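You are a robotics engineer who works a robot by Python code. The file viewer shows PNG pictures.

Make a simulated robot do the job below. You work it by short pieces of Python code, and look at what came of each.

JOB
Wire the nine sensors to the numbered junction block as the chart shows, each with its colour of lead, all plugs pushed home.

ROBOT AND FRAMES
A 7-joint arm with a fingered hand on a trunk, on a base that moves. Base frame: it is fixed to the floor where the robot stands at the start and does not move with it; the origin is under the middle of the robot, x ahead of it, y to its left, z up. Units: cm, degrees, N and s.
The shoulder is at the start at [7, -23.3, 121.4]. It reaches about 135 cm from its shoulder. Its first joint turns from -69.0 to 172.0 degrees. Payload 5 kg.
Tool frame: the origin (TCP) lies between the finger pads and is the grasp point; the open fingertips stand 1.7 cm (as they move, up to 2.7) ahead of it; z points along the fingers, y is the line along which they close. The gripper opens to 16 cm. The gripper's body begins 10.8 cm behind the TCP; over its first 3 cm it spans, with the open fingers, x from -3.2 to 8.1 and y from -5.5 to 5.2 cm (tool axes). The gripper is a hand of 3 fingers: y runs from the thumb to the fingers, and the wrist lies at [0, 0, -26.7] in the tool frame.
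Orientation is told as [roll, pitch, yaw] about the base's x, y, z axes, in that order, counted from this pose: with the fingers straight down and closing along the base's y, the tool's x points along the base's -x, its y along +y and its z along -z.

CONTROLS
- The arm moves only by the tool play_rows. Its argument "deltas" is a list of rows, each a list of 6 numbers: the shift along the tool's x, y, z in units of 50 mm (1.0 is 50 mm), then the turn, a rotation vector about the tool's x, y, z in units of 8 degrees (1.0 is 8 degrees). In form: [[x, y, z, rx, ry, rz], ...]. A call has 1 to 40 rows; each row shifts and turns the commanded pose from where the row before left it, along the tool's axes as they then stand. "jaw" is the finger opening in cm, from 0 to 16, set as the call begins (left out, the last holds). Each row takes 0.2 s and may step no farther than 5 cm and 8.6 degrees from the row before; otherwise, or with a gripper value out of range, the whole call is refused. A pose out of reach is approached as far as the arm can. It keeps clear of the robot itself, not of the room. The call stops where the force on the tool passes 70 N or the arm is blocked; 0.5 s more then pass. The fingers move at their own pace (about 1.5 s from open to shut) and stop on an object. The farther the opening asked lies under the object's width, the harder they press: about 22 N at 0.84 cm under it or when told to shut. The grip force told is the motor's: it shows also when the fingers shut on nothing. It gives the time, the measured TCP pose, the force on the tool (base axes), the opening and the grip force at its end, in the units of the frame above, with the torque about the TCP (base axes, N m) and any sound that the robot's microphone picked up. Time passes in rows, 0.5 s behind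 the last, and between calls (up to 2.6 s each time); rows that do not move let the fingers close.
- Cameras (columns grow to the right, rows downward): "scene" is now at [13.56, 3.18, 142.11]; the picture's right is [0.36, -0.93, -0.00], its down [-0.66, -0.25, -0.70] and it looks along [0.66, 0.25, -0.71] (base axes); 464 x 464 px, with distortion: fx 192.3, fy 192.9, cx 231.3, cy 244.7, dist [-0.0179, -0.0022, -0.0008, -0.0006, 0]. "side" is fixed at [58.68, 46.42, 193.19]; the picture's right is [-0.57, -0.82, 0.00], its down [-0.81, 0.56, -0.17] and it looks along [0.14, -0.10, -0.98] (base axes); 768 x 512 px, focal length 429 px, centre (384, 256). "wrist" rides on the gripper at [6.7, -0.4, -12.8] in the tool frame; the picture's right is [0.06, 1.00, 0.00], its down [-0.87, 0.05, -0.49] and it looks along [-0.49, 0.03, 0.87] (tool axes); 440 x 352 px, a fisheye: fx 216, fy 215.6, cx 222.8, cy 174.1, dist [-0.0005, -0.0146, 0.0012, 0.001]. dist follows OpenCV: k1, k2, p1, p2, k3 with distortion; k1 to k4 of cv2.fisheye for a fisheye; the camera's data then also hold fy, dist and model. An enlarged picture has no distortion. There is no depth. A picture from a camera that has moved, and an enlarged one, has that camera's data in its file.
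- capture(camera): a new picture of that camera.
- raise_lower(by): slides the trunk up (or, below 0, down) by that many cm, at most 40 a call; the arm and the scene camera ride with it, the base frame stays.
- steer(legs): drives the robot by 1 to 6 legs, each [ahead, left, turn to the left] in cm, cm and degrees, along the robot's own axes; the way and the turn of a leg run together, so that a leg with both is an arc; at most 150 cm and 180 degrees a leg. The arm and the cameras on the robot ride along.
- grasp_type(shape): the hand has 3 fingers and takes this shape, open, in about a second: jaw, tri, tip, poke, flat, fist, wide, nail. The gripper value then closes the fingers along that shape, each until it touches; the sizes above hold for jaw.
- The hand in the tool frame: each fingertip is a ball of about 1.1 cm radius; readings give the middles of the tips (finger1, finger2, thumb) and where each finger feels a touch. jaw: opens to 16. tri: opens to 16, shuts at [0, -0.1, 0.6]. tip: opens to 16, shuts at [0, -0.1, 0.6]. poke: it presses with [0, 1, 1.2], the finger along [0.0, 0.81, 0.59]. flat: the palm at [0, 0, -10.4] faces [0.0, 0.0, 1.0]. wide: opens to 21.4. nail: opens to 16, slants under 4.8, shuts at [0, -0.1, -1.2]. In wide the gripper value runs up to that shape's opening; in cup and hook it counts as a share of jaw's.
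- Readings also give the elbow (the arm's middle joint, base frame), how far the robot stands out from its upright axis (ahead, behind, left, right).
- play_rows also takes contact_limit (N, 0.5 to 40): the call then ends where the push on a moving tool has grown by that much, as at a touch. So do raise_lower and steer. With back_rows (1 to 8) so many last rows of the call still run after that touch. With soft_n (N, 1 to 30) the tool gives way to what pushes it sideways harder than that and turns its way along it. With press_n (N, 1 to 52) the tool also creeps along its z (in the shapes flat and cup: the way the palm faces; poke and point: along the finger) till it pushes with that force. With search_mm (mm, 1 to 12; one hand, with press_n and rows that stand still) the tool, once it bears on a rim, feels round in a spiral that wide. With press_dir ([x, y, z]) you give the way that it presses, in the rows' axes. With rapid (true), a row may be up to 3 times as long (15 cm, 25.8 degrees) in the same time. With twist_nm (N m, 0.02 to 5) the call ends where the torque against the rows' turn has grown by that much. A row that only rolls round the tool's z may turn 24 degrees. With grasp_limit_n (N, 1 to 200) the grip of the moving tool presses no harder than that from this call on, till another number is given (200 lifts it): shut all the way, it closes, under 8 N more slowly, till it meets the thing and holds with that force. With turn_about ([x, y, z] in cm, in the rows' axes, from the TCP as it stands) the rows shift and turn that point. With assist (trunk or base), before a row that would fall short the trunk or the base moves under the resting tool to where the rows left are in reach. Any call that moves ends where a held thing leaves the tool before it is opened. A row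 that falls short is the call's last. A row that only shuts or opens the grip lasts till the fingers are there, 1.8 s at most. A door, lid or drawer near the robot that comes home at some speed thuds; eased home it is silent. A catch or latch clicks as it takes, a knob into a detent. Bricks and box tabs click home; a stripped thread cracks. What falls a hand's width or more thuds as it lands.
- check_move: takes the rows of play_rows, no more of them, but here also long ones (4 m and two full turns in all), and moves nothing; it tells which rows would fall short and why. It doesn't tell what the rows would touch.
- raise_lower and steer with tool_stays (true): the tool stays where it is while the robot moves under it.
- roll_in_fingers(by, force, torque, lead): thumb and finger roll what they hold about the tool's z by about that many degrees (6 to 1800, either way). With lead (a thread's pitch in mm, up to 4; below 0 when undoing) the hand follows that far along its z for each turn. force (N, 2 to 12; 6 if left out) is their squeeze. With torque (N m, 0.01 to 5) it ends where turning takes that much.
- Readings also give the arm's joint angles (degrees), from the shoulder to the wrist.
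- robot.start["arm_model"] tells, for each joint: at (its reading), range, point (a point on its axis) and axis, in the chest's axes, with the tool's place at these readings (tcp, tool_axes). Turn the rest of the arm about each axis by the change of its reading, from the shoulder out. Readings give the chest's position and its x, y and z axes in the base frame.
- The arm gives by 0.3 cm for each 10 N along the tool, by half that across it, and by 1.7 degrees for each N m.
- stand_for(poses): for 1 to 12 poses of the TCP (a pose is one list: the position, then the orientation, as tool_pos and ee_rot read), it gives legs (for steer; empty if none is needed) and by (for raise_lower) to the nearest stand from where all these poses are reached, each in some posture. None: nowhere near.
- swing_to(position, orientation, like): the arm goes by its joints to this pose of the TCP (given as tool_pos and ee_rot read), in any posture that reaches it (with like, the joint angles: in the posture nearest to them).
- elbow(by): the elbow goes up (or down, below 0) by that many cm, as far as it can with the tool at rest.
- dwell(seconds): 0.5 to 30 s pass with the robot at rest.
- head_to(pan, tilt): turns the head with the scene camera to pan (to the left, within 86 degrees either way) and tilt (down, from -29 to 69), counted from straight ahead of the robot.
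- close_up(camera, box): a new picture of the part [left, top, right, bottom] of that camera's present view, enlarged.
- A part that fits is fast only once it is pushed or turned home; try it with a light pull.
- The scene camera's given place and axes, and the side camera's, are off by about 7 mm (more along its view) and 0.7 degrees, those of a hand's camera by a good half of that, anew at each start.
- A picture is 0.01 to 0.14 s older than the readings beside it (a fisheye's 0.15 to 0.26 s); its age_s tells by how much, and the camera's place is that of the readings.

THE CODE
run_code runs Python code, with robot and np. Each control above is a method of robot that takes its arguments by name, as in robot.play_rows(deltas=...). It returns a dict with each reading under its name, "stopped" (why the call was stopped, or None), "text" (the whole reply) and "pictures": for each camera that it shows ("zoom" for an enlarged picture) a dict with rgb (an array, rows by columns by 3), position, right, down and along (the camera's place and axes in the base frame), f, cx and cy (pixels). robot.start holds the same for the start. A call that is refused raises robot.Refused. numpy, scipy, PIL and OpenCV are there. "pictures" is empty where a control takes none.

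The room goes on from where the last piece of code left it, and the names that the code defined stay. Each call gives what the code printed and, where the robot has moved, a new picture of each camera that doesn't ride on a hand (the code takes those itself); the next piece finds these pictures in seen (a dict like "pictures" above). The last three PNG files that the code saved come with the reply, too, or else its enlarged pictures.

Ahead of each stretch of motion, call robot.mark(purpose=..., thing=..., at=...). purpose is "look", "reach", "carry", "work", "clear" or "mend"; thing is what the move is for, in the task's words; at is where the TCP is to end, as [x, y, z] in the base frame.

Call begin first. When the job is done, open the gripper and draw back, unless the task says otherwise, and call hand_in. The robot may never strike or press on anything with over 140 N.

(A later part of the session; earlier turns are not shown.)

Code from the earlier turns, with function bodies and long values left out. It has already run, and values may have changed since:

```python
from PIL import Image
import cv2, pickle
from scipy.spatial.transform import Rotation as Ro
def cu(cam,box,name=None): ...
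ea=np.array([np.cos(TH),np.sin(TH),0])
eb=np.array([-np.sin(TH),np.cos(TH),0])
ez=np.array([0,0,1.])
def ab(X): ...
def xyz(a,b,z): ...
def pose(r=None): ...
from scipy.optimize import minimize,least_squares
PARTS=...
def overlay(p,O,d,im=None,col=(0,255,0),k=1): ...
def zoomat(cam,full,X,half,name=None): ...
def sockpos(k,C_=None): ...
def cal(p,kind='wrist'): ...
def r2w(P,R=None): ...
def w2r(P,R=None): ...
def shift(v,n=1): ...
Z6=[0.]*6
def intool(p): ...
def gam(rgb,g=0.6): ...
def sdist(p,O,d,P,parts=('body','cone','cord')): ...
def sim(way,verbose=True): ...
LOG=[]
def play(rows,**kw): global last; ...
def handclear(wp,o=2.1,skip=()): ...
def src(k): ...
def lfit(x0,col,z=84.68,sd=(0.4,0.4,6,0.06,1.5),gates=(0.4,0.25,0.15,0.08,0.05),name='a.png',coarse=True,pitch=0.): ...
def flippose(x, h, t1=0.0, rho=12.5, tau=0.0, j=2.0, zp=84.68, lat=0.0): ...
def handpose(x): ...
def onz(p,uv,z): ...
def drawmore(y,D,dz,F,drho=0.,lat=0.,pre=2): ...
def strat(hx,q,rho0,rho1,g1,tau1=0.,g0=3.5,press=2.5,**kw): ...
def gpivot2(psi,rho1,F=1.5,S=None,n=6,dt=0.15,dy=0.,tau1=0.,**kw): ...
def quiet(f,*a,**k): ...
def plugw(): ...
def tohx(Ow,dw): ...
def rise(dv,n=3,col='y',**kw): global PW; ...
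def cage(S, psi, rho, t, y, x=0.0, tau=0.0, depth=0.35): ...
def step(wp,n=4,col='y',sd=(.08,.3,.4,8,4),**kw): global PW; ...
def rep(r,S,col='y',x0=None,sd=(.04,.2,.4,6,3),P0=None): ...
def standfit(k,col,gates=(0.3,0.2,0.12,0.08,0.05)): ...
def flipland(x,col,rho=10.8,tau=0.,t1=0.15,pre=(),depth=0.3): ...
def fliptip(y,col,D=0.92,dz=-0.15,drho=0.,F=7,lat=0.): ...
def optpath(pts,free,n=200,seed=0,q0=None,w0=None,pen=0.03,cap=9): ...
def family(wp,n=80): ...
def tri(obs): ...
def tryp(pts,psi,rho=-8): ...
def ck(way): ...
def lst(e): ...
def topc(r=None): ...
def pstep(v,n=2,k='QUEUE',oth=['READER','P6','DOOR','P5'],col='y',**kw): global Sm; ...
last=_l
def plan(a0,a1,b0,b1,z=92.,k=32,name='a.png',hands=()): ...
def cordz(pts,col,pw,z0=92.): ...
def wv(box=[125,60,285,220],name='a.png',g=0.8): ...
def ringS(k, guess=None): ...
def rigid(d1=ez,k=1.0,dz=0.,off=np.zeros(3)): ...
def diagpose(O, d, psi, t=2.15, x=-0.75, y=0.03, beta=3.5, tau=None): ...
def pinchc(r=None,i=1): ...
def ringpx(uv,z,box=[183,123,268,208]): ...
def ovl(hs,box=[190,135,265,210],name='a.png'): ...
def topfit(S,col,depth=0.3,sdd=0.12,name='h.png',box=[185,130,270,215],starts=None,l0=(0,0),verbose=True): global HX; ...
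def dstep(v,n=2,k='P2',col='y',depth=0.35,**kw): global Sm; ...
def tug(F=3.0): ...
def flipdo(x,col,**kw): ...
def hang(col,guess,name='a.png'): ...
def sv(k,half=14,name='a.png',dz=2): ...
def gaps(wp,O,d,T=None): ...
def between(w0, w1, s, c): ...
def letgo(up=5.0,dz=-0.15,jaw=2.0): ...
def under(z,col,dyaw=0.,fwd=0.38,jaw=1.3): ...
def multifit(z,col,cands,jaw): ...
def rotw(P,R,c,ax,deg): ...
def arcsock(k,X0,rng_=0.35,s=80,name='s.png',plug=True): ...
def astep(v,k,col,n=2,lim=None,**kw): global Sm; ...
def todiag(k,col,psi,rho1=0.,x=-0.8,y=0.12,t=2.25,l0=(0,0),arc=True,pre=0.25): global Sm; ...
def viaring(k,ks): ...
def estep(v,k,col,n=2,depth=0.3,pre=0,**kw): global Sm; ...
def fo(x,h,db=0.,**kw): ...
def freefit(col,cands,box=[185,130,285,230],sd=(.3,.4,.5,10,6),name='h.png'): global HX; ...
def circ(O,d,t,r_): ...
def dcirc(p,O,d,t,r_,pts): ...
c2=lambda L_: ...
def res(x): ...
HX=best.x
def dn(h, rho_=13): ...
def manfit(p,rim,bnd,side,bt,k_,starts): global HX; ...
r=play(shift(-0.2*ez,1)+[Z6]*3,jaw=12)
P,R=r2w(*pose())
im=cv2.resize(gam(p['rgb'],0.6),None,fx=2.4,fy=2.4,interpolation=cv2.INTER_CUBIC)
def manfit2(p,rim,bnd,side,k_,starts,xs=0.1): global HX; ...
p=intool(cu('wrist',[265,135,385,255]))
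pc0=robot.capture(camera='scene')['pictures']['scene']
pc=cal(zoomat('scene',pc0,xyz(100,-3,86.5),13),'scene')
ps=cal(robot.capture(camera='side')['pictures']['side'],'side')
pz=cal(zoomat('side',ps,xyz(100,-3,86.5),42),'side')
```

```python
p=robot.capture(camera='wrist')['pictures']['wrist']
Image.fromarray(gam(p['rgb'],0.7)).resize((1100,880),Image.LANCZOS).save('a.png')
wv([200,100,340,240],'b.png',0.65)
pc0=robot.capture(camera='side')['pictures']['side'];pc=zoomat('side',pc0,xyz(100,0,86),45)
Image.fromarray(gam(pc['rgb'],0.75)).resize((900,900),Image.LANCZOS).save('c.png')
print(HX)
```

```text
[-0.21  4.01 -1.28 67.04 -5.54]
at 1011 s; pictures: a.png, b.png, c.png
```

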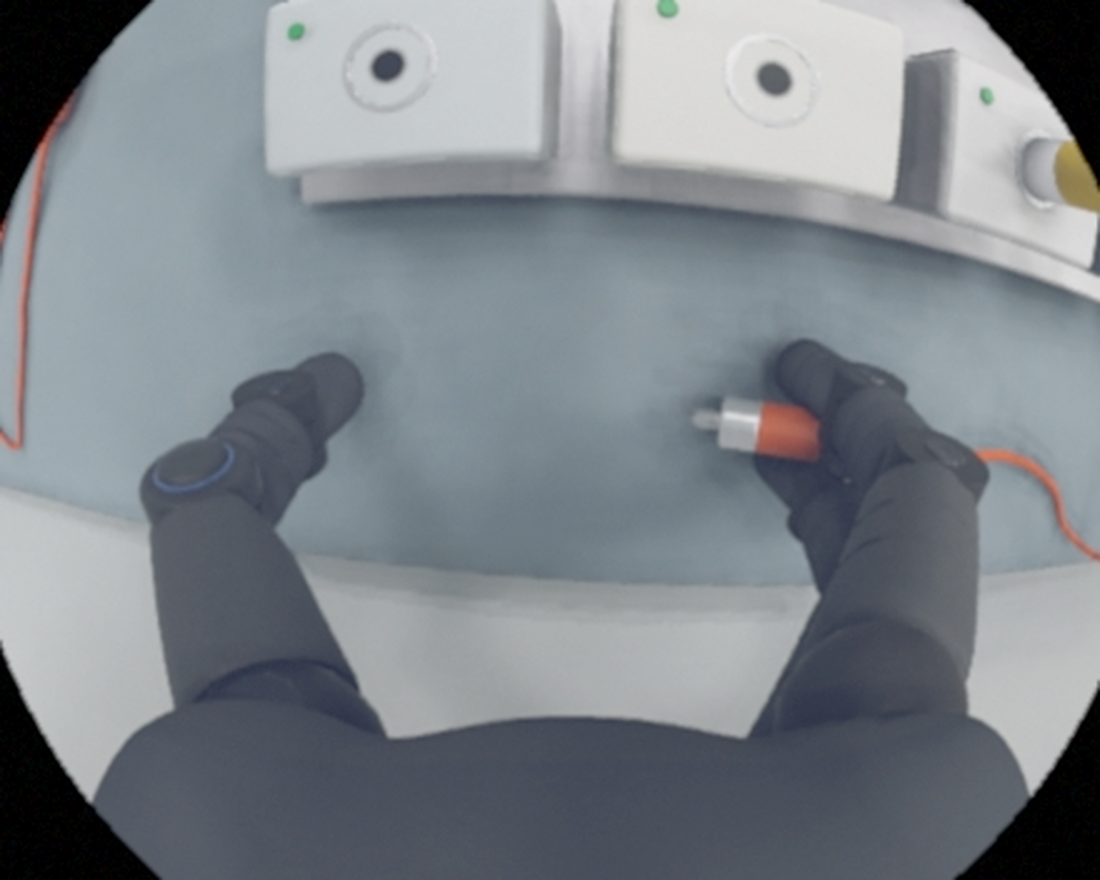

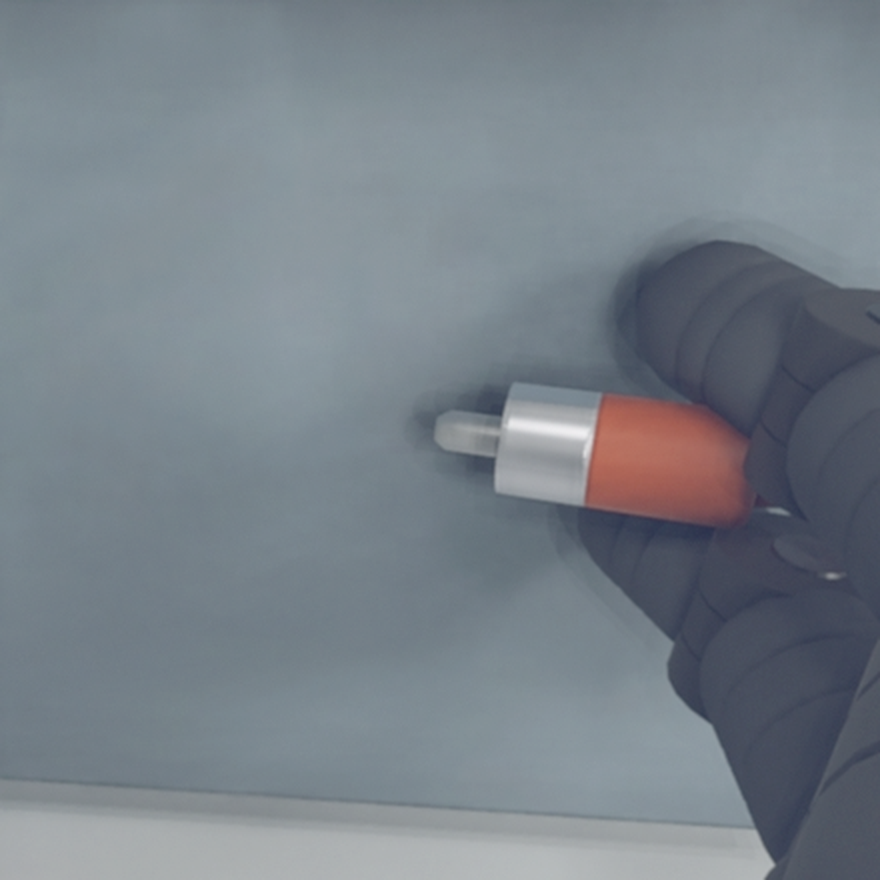

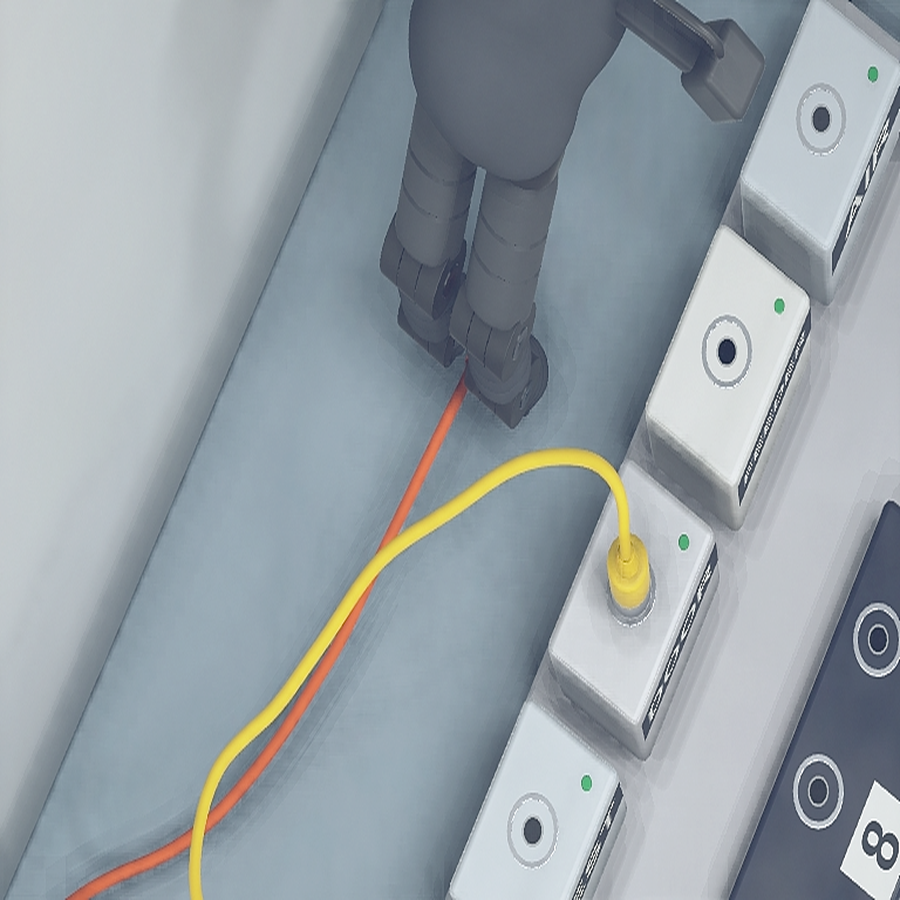

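```python
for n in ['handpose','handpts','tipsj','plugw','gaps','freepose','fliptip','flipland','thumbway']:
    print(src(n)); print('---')
print(PARTS)
pc0=robot.capture(camera='scene')['pictures']['scene'];print(ab(np.array(pc0['position'])))
pc=cal(zoomat('scene',pc0,xyz(100,-5,88),22),'scene')
Image.fromarray(gam(pc['rgb'],0.6)).resize((928,928),Image.LANCZOS).save('a.png')
for l in LOG[-14:]: print(l.get('time'),np.round(ab(np.array(l['tool_pos'])),2),l['ee_rot'],l['opening'],l['grip_force'],l['fingertips'],l.get('touch'),l['ft_force'])
```

```text
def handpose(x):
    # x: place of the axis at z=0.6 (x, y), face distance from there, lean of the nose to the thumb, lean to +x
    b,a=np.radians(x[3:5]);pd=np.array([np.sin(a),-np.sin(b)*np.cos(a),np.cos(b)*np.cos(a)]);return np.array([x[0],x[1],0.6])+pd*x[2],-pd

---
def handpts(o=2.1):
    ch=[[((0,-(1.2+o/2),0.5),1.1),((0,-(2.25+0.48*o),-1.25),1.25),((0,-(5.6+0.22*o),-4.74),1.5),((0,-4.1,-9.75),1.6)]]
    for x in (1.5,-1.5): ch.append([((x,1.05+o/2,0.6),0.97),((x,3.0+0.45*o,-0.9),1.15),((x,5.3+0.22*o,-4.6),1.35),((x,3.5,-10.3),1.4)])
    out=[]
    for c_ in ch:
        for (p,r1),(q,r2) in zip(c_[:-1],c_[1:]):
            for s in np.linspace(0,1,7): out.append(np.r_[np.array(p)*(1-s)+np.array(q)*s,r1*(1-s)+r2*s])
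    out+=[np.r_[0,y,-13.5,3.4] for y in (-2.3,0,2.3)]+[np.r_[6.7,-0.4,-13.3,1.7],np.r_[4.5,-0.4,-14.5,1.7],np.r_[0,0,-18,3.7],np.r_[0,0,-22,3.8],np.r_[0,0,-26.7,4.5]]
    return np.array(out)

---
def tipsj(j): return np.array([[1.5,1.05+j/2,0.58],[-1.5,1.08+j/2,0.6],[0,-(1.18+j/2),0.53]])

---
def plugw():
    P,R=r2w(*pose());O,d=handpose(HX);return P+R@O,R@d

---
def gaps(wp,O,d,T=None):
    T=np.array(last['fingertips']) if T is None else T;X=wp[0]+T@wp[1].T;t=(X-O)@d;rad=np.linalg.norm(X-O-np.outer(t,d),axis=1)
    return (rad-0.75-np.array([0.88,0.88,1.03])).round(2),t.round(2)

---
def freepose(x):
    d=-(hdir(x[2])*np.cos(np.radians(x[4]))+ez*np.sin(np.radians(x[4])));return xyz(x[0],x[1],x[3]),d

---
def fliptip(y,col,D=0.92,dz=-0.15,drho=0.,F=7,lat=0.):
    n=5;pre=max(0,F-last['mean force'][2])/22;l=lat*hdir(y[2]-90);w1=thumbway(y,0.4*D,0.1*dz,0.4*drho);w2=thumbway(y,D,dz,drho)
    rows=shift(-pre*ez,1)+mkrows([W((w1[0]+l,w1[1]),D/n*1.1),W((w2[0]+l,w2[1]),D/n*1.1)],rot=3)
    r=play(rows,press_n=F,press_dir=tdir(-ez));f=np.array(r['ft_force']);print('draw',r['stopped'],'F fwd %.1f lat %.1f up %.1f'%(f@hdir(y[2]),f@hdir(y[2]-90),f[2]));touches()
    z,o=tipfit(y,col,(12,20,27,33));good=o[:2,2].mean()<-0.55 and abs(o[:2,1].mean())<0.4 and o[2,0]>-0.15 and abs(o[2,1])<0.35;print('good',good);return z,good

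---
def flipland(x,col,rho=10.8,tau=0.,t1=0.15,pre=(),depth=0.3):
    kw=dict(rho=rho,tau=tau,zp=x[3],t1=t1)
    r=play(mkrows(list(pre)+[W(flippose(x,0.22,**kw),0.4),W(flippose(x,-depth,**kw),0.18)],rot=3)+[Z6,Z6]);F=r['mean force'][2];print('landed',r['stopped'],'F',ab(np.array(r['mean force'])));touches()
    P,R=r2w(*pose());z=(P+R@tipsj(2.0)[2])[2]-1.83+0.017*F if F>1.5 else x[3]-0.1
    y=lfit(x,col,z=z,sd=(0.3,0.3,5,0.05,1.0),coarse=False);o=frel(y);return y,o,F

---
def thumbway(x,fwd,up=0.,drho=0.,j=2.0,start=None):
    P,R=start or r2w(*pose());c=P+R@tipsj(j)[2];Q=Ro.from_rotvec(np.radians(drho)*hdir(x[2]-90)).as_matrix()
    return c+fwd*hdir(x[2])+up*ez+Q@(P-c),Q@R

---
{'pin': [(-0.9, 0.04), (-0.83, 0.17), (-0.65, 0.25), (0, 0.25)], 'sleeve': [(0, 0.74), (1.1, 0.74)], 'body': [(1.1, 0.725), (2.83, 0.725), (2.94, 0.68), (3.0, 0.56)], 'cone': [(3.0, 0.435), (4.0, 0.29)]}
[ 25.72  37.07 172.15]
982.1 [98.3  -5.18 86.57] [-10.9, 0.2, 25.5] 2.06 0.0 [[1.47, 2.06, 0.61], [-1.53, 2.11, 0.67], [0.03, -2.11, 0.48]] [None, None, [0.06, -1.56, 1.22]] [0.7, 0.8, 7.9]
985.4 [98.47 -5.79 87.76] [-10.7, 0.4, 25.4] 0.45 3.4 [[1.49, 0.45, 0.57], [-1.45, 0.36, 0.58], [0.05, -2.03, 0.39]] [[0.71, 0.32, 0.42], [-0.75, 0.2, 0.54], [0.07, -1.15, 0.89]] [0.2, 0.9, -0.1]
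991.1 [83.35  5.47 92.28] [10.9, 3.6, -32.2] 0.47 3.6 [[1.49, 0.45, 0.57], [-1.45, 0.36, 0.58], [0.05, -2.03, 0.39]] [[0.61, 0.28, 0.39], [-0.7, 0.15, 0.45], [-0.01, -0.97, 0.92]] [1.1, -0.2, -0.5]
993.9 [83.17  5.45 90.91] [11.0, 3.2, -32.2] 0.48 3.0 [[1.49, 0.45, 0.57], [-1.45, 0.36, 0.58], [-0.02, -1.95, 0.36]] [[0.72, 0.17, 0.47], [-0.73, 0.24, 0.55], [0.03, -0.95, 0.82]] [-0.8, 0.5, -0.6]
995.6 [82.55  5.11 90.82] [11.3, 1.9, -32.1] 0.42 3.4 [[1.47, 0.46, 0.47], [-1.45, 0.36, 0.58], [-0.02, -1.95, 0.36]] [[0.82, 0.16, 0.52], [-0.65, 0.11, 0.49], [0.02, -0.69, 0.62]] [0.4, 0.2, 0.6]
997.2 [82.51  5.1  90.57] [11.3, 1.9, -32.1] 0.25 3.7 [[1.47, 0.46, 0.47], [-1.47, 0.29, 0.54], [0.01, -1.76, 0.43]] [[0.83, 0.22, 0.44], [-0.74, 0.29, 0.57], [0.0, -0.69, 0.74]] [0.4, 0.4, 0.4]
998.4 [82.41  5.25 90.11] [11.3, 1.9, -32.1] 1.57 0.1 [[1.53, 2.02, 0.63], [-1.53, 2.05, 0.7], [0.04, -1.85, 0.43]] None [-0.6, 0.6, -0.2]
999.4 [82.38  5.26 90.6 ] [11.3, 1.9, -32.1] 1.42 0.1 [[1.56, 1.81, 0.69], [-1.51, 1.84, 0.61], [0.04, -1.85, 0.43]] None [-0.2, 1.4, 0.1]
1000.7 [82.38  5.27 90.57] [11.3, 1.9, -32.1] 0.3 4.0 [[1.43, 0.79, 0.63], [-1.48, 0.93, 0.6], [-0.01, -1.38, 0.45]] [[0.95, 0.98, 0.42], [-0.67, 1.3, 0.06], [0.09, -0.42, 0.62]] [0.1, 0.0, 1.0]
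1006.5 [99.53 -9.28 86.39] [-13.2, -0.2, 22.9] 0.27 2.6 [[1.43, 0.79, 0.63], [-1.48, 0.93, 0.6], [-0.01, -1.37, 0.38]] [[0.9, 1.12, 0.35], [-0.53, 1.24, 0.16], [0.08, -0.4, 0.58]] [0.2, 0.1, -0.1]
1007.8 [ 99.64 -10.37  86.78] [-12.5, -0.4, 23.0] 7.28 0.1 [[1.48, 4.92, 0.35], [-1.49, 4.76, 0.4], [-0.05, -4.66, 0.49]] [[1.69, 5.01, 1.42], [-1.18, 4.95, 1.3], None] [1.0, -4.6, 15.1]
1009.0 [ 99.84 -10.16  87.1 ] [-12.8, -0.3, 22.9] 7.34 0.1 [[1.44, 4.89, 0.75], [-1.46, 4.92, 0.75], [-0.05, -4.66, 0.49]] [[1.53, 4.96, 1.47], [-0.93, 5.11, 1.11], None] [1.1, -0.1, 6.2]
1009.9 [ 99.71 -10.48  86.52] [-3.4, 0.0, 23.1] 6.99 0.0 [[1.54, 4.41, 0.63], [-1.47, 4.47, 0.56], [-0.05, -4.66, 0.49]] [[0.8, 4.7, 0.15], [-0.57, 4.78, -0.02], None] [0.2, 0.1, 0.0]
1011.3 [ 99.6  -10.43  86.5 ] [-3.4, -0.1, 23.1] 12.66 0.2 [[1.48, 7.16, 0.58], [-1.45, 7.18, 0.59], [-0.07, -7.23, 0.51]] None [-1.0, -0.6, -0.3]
at 1011 s; pictures: a.png
```

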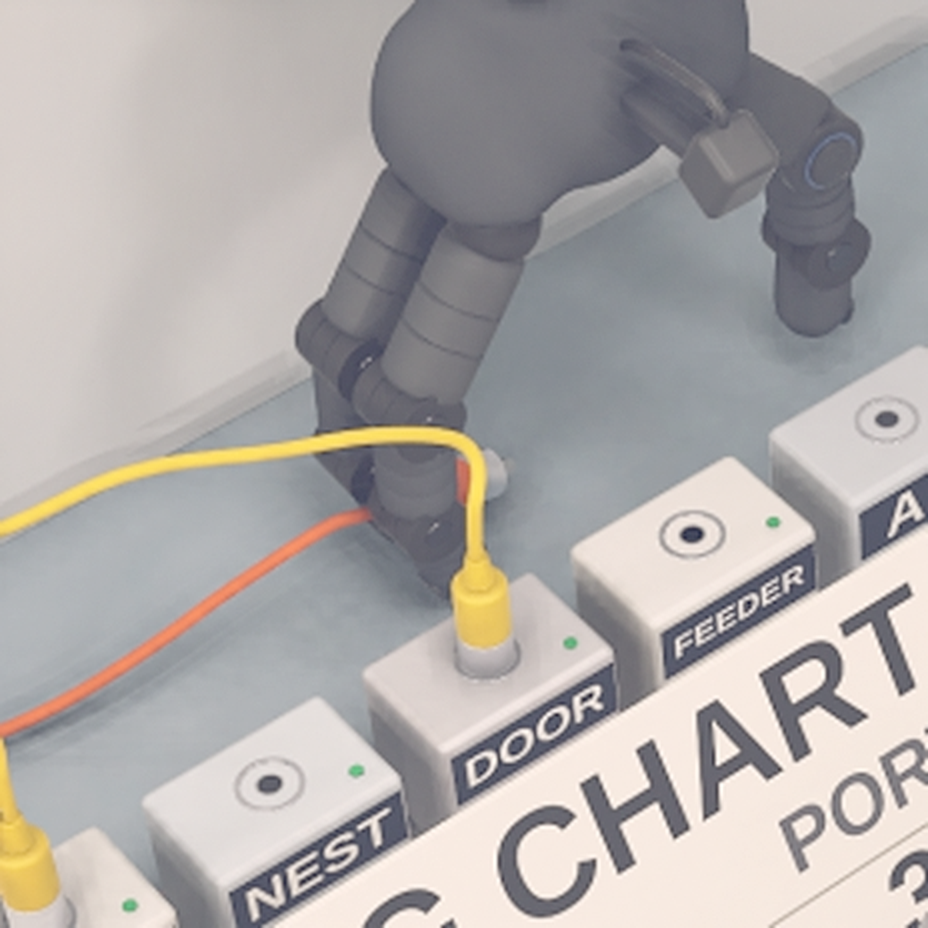

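```python
pcs=cal(zoomat('scene',pc0,xyz(100,-2.5,87.5),7),'scene')
Image.fromarray(gam(pcs['rgb'],0.55)).resize((928,928),Image.LANCZOS).save('a.png');print(pcs['rgb'].shape)
pw=cu('wrist',[250,125,350,225]);print(pw['rgb'].shape)
Image.fromarray(gam(pw['rgb'],0.55)).resize((880,880),Image.LANCZOS).save('b.png')
pd0=robot.capture(camera='side')['pictures']['side'];pds=cal(zoomat('side',pd0,xyz(100,-1.5,87.5),16),'side');print(pds['rgb'].shape)
h,w=pds['rgb'].shape[:2]
Image.fromarray(gam(pds['rgb'],0.55)).resize((int(w*1.6),int(h*1.6)),Image.LANCZOS).save('c.png')
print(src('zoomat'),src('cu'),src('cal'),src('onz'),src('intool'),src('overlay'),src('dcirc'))
```

```text
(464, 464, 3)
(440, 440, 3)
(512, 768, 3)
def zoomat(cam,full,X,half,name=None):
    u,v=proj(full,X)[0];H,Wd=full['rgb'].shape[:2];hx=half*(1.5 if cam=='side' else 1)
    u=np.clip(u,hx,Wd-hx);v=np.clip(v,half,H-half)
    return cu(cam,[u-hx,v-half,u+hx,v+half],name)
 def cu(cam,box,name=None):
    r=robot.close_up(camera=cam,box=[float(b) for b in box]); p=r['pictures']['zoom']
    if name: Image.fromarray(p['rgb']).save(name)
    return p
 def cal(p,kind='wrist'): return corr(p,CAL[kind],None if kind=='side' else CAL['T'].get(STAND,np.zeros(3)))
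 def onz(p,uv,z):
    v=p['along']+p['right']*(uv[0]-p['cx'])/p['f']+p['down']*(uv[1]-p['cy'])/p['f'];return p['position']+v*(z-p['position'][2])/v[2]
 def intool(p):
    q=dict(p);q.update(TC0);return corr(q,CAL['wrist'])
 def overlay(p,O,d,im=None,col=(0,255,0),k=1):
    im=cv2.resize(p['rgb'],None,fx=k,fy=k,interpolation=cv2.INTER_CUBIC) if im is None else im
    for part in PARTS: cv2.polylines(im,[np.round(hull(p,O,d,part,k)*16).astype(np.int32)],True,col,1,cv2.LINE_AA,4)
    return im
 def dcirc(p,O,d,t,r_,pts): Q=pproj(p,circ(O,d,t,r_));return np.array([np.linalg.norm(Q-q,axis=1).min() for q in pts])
at 1011 s; pictures: a.png, b.png, c.png
```

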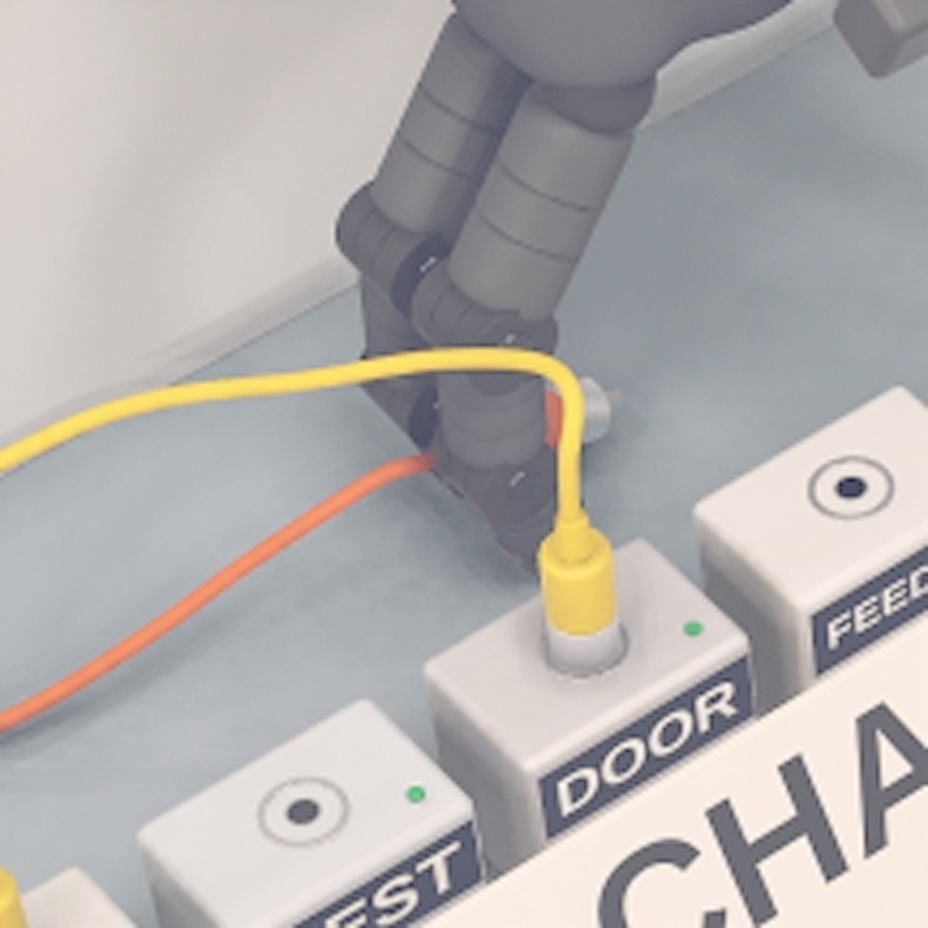

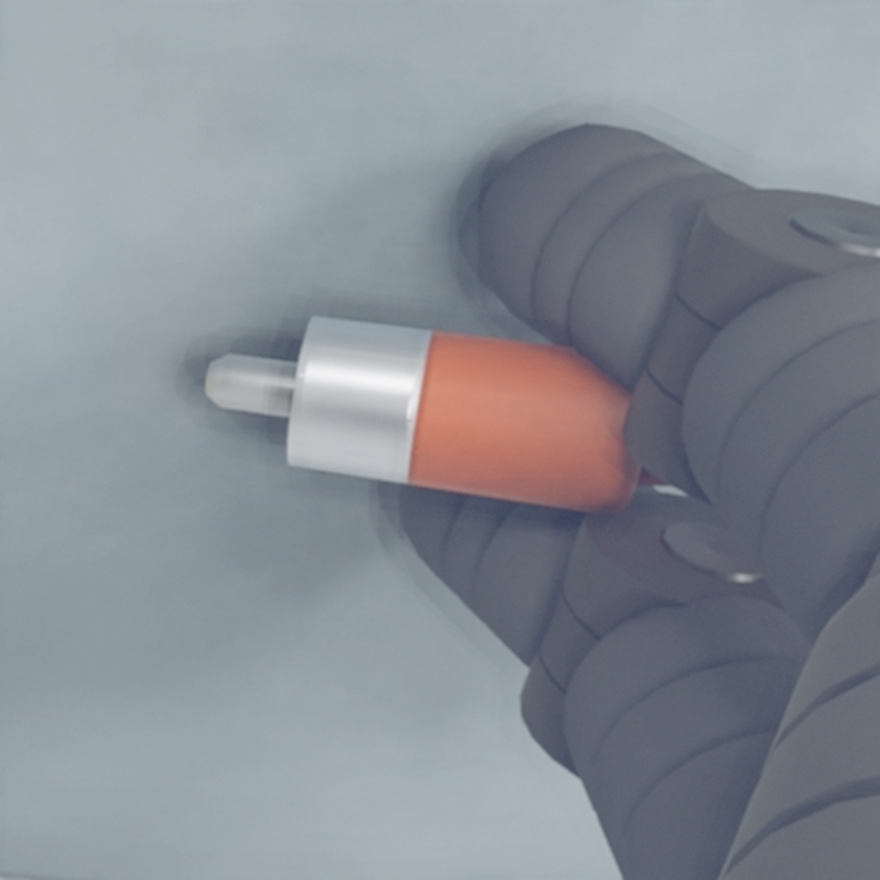

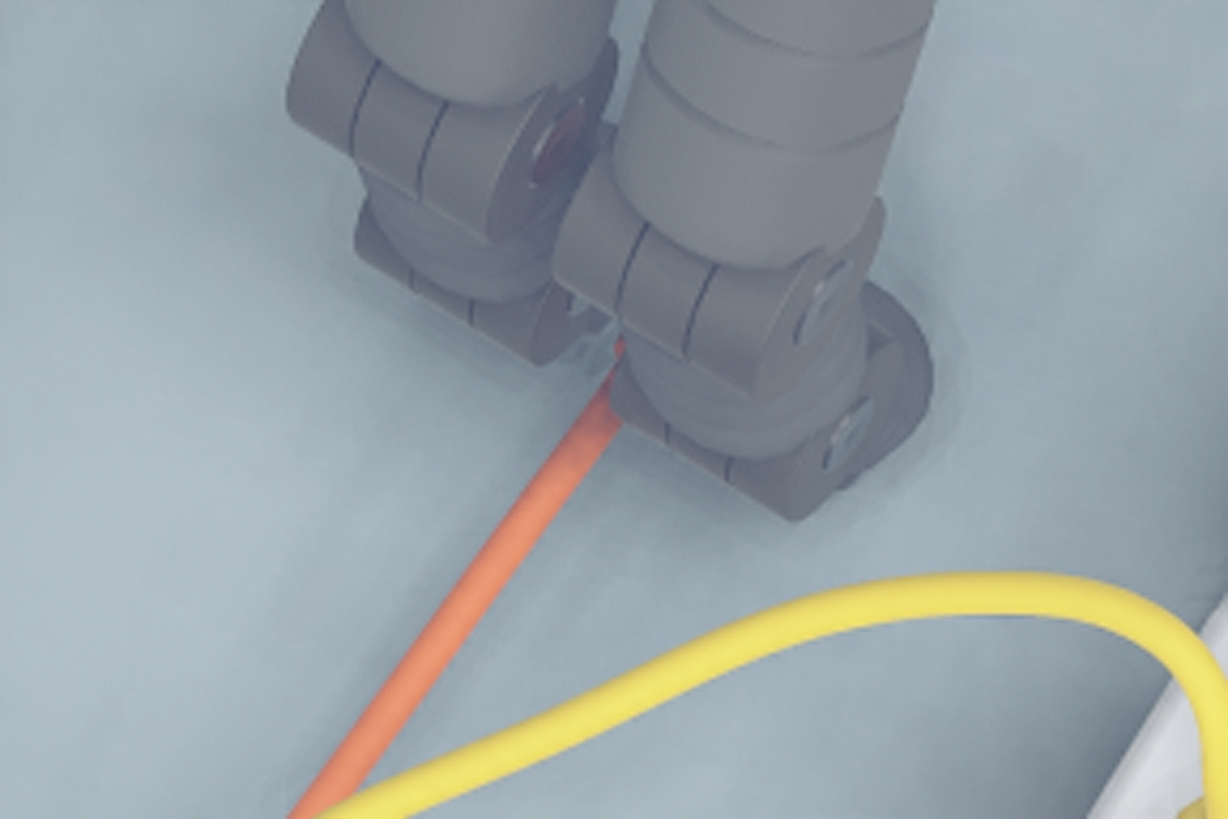

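```python
def ray(p,uv): v=p['along']+p['right']*(uv[0]-p['cx'])/p['f']+p['down']*(uv[1]-p['cy'])/p['f'];return np.array(p['position'],float),v/np.linalg.norm(v)
def tri2(*rs):
    A=sum(np.eye(3)-np.outer(v,v) for o,v in rs);b=sum((np.eye(3)-np.outer(v,v))@o for o,v in rs);X=np.linalg.solve(A,b)
    return X,[np.linalg.norm(np.cross(X-o,v)).round(2) for o,v in rs]
pwc=cal(pw)
X,e=tri2(ray(pwc,(205/2,382/2)),ray(pcs,(622/2,397/2)));print('pin tip',ab(X),e)
P,R=r2w(*pose());print('tool',R.T@(X-P))
print('socket check',ab(onz(pcs,(851/2,488/2),90)),ab(sockpos('FEEDER')))
pt=intool(pw)
manfit(pt,[(311,317),(298,360),(288,440),(288,465)],[(433,333),(420,400),(409,482)],[(370,324),(500,338),(560,346),(350,474),(480,495),(580,510)],[(660,480)],2,[np.array([0,5,0.5,70,-5.]),np.array([0,6,1.5,90,-5.]),np.array([0,4,-1,67,-5.])])
O,d=plugw();print([ab(O+t*d).round(2) for t in(-0.9,0,3,4)],[R.T@(O+t*d-P) for t in(-0.9,0,3,4)])
Image.fromarray(overlay(dict(pcs,rgb=gam(pcs['rgb'],0.6)),O,d,k=2)).save('a.png')
```

```text
pin tip [100.24  -5.37  85.94] [0.04, 0.04]
tool [-0.31  3.9   0.33]
socket check [91.32 -5.43 90.  ] [91.28 -5.71 90.02]
[-0.05  2.68 -2.31 85.7   4.32] cost 152.6 face [100.18  -4.3   85.78] pin ball z 85.77 tip angle 0.9 (array([ 0.26, -0.52, -0.65]), array([  2.03,   2.27, -12.16])) behind [0.32, 0.33, -0.83]
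[array([100.09,  -5.19,  85.76]), array([100.18,  -4.3 ,  85.78]), array([100.5 ,  -1.31,  85.83]), array([100.61,  -0.32,  85.84])] [array([-0.15,  4.08,  0.49]), array([-0.22,  4.98,  0.43]), array([-0.45,  7.96,  0.2 ]), array([-0.52,  8.95,  0.13])]
at 1011 s; pictures: h.png, a.png
```

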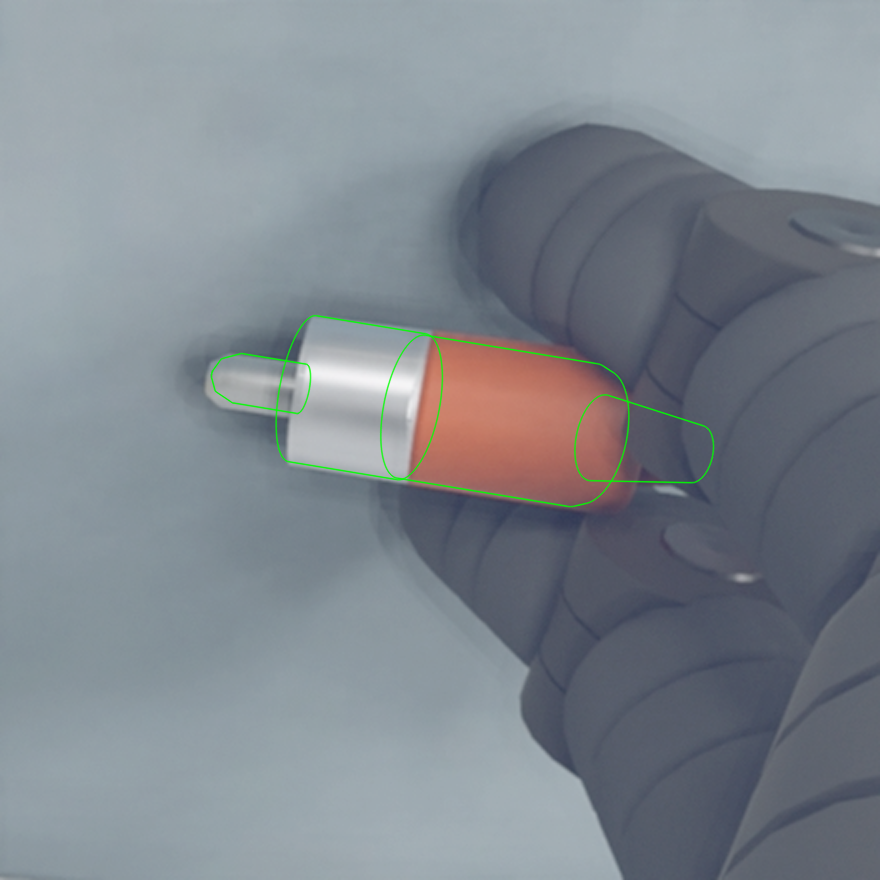

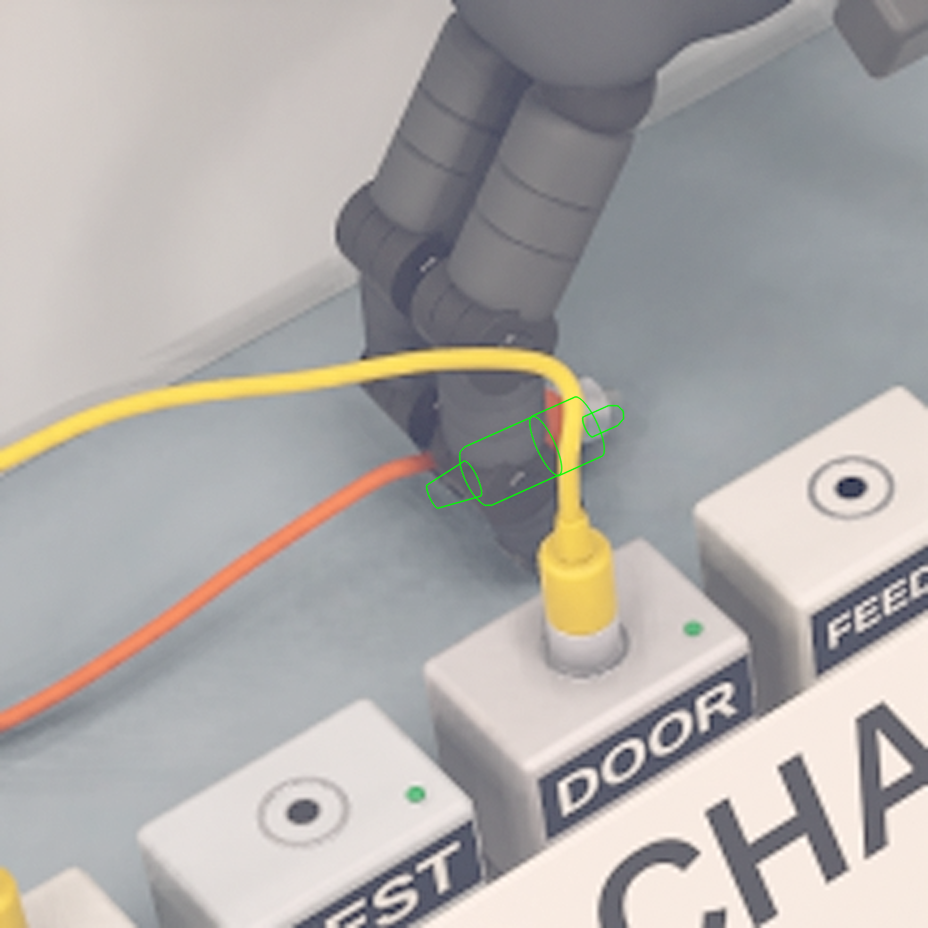

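```python
P,R=r2w(*pose());print(ab(P))
robot.mark(purpose='mend',thing='orange plug caught between the fingers',at=[float(v) for v in w2r(P+2.6*ez,R)[0]])
r=play(shift(2.6*ez,2));print(r['stopped'],r['fingertips'],r.get('touch'))
last=robot.grasp_type(shape='flat');print(last['text'][:900])
wv([170,90,330,250],'b.png',0.6)
pc0=robot.capture(camera='scene')['pictures']['scene'];pcs=cal(zoomat('scene',pc0,xyz(100,-5,87.5),10),'scene')
Image.fromarray(gam(pcs['rgb'],0.55)).resize((928,928),Image.LANCZOS).save('a.png')
```

```text
[99.81 -9.23 86.5 ]
None [[1.45, 7.07, 0.62], [-1.47, 7.12, 0.65], [-0.07, -7.23, 0.51]] None
time: 1013.2
tool_pos: [94.54, 32.55, 88.91]
ee_rot: [-3.3, -0.1, 23.1]
ft_force: [-0.8, 0.1, -0.2]
torque: [-0.01, 0.02, 0.01]
opening: 0.02
grip_force: 0.2
shape: flat
fingertips: [[1.49, 3.04, 1.97], [-1.51, 3.09, 1.93], [0.1, 2.59, 0.22]]
joint angles: [39.3, 82.6, -65.3, 81.8, -65.0, -5.4, 26.8]
elbow: [66.31, 6.95, 144.57]
trunk travel left (down, up): [-90.8, 3.2]
robot x, y, heading: [-4.74, 42.78, 52.3]
stands out: [58.3, 28.0, 28.0, 90.5]
chest position: [-3.61, 42.79, 151.79]
chest axes: [[0.6097, 0.7926, -0.0025], [-0.7926, 0.6097, 0.007], [0.0071, -0.0023, 1.0]]
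head pan, tilt: [-67.9, 47.9]
at 1014 s; pictures: scene, side, b.png, a.png
```

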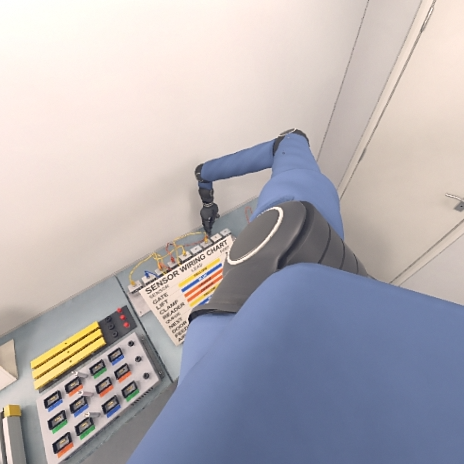

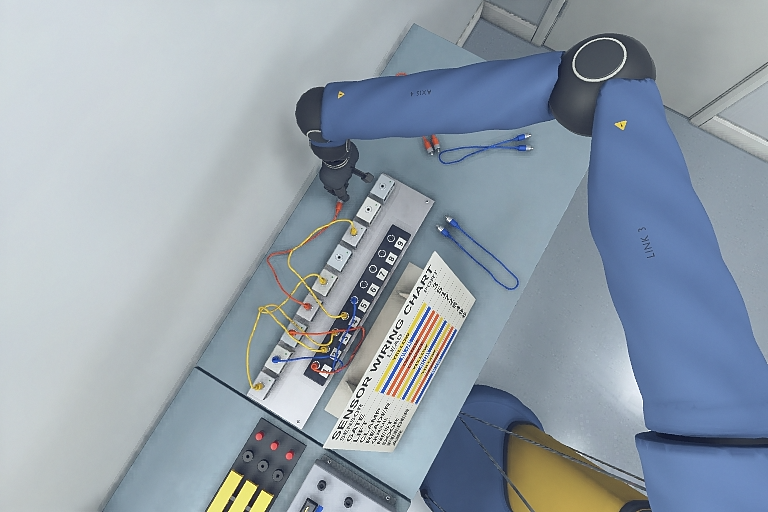

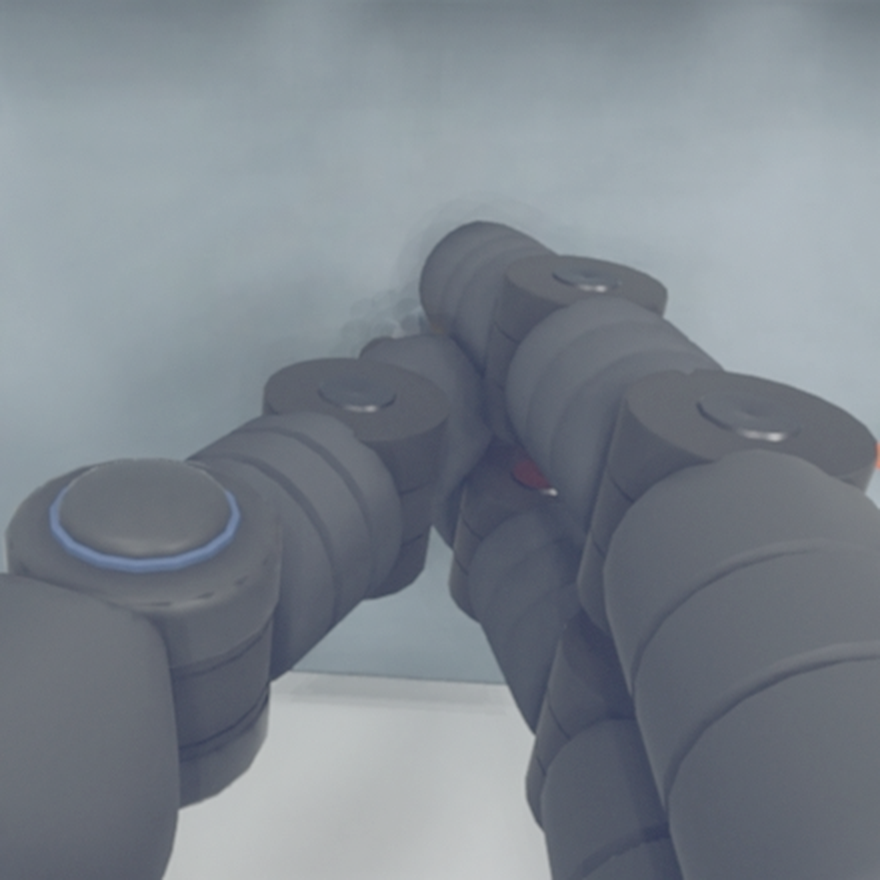

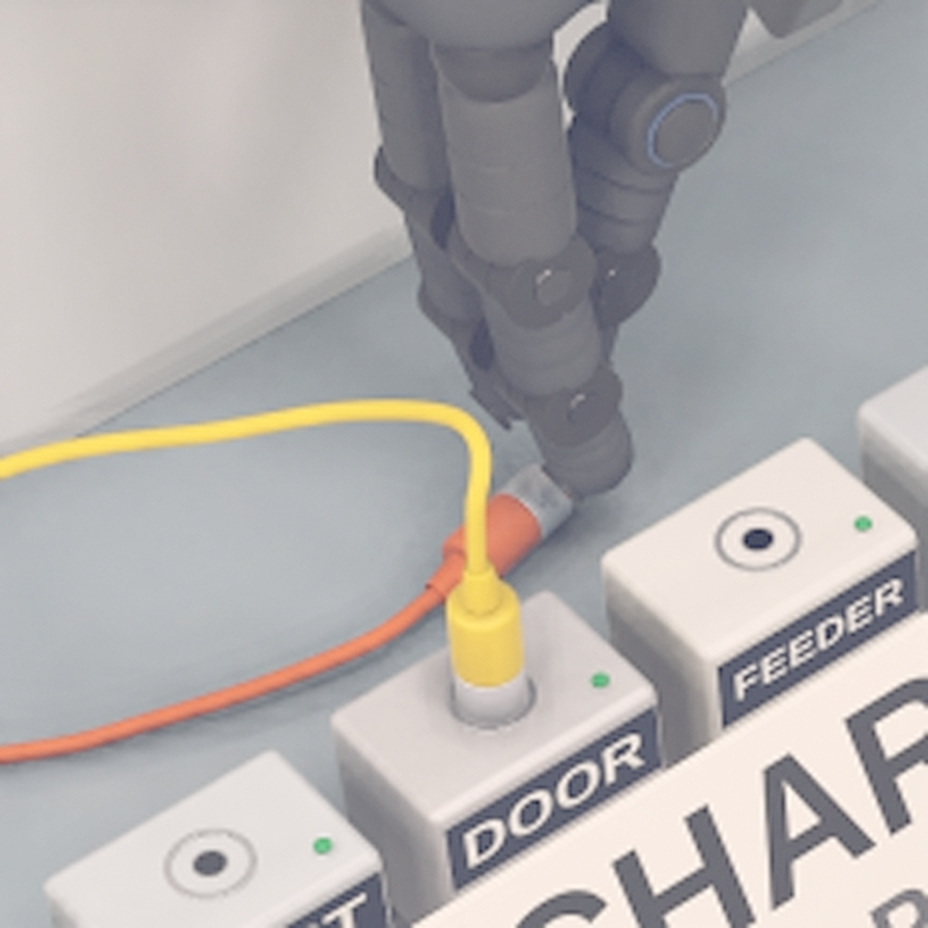

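```python
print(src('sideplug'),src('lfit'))
last=robot.grasp_type(shape='tip');print(last['fingertips'],last['opening'],last['ft_force'])
wv([190,90,350,250],'b.png',0.6)
plan(92,110,-14,14,84.7,30,'a.png')
```

```text
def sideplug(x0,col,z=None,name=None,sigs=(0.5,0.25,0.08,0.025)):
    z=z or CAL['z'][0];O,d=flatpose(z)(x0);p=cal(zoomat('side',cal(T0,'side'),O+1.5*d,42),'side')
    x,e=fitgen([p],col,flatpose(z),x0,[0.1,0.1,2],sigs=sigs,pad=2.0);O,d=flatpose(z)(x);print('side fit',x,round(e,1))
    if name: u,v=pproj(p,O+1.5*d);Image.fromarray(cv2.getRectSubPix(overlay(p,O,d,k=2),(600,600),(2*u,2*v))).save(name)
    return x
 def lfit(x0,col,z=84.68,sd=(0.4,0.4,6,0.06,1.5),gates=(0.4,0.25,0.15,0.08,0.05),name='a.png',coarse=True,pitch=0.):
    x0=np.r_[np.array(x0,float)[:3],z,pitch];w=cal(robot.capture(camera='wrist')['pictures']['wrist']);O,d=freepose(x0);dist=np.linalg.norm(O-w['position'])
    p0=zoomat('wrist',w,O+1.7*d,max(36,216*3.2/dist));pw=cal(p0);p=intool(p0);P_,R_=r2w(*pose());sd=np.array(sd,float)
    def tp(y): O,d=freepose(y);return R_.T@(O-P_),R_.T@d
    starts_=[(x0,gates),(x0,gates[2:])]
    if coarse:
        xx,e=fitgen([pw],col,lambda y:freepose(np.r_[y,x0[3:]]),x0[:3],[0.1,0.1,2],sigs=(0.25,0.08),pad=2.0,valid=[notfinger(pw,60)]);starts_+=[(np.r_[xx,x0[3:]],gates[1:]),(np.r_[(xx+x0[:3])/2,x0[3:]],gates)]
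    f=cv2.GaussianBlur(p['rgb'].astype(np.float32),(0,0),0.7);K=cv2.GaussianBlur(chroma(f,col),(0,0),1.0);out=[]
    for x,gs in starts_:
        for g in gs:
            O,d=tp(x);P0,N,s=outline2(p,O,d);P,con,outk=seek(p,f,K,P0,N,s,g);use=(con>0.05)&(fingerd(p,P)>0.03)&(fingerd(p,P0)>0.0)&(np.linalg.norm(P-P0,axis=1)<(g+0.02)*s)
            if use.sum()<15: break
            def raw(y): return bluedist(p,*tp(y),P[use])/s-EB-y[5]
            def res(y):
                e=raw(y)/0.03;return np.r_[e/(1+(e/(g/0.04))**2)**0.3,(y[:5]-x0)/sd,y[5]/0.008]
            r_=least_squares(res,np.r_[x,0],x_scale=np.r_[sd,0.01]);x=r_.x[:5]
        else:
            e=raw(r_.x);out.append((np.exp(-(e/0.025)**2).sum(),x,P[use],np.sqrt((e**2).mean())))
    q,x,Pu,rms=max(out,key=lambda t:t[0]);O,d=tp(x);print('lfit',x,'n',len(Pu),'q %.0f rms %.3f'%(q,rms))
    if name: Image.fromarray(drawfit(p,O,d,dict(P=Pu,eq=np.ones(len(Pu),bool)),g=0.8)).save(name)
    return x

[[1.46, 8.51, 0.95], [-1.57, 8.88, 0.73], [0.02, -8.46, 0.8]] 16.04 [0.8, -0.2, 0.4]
at 1015 s; pictures: scene, side, b.png, a.png
```

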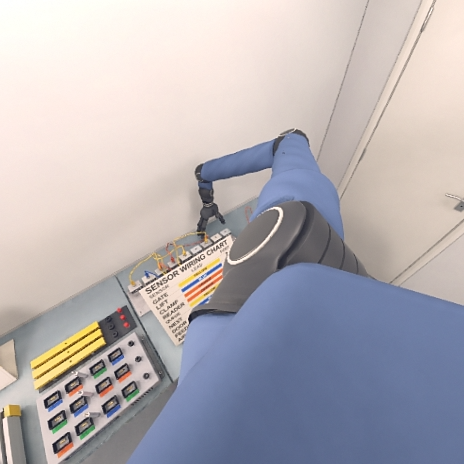

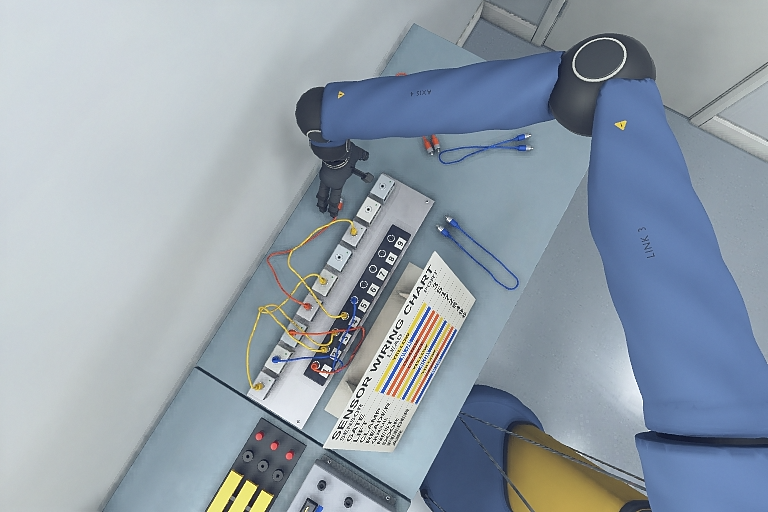

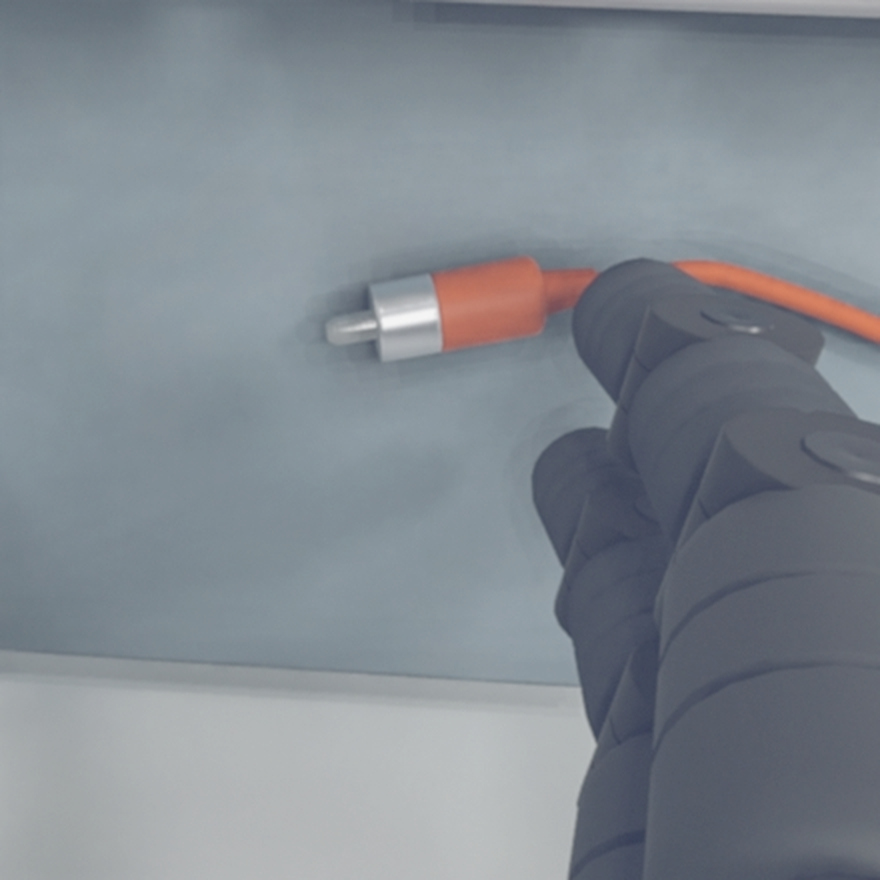

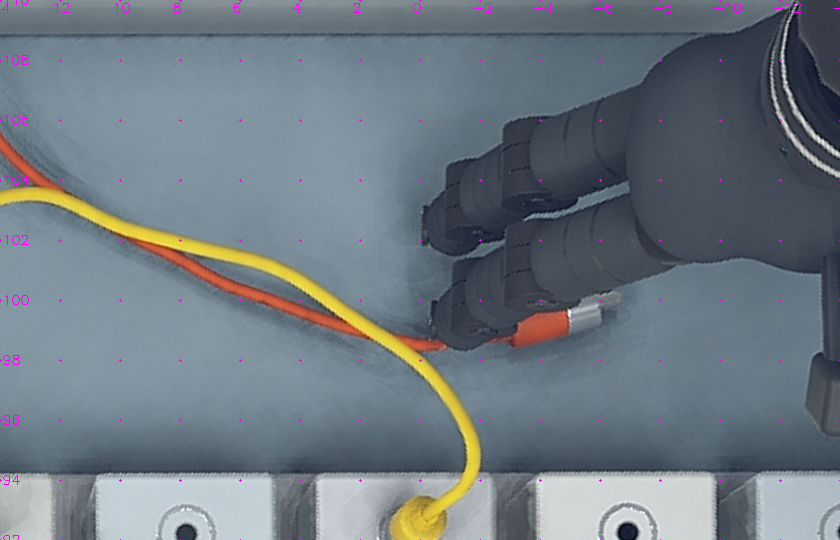

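```python
x=lfit([99.7,-5.9,-77],'o',z=84.72,sd=(.5,.5,6,.25,.3))
w=flippose(x,1.0,rho=11);print(handclear(w,2.0));print(sim([w]))
P,R=r2w(*pose());mid=((P+w[0])/2+0.6*ez,Ro.from_matrix([R,w[1]]).mean().as_matrix());print(ab(P),ab(w[0]))
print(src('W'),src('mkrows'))
```

```text
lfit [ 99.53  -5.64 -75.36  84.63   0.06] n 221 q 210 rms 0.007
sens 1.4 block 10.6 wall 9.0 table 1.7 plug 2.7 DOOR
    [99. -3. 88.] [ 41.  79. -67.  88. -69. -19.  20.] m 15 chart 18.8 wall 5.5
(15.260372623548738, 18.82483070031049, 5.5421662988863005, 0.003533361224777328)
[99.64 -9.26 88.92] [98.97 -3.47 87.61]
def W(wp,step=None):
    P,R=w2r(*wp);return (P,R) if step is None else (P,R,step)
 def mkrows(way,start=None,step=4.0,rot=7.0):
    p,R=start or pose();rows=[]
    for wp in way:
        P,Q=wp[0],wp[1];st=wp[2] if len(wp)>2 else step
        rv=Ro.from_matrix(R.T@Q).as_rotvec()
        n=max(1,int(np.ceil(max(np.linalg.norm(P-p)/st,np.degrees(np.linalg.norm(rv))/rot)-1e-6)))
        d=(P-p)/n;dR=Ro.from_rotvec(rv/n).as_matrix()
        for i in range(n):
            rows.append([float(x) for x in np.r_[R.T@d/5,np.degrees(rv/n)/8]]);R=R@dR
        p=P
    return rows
at 1015 s; pictures: a.png
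```

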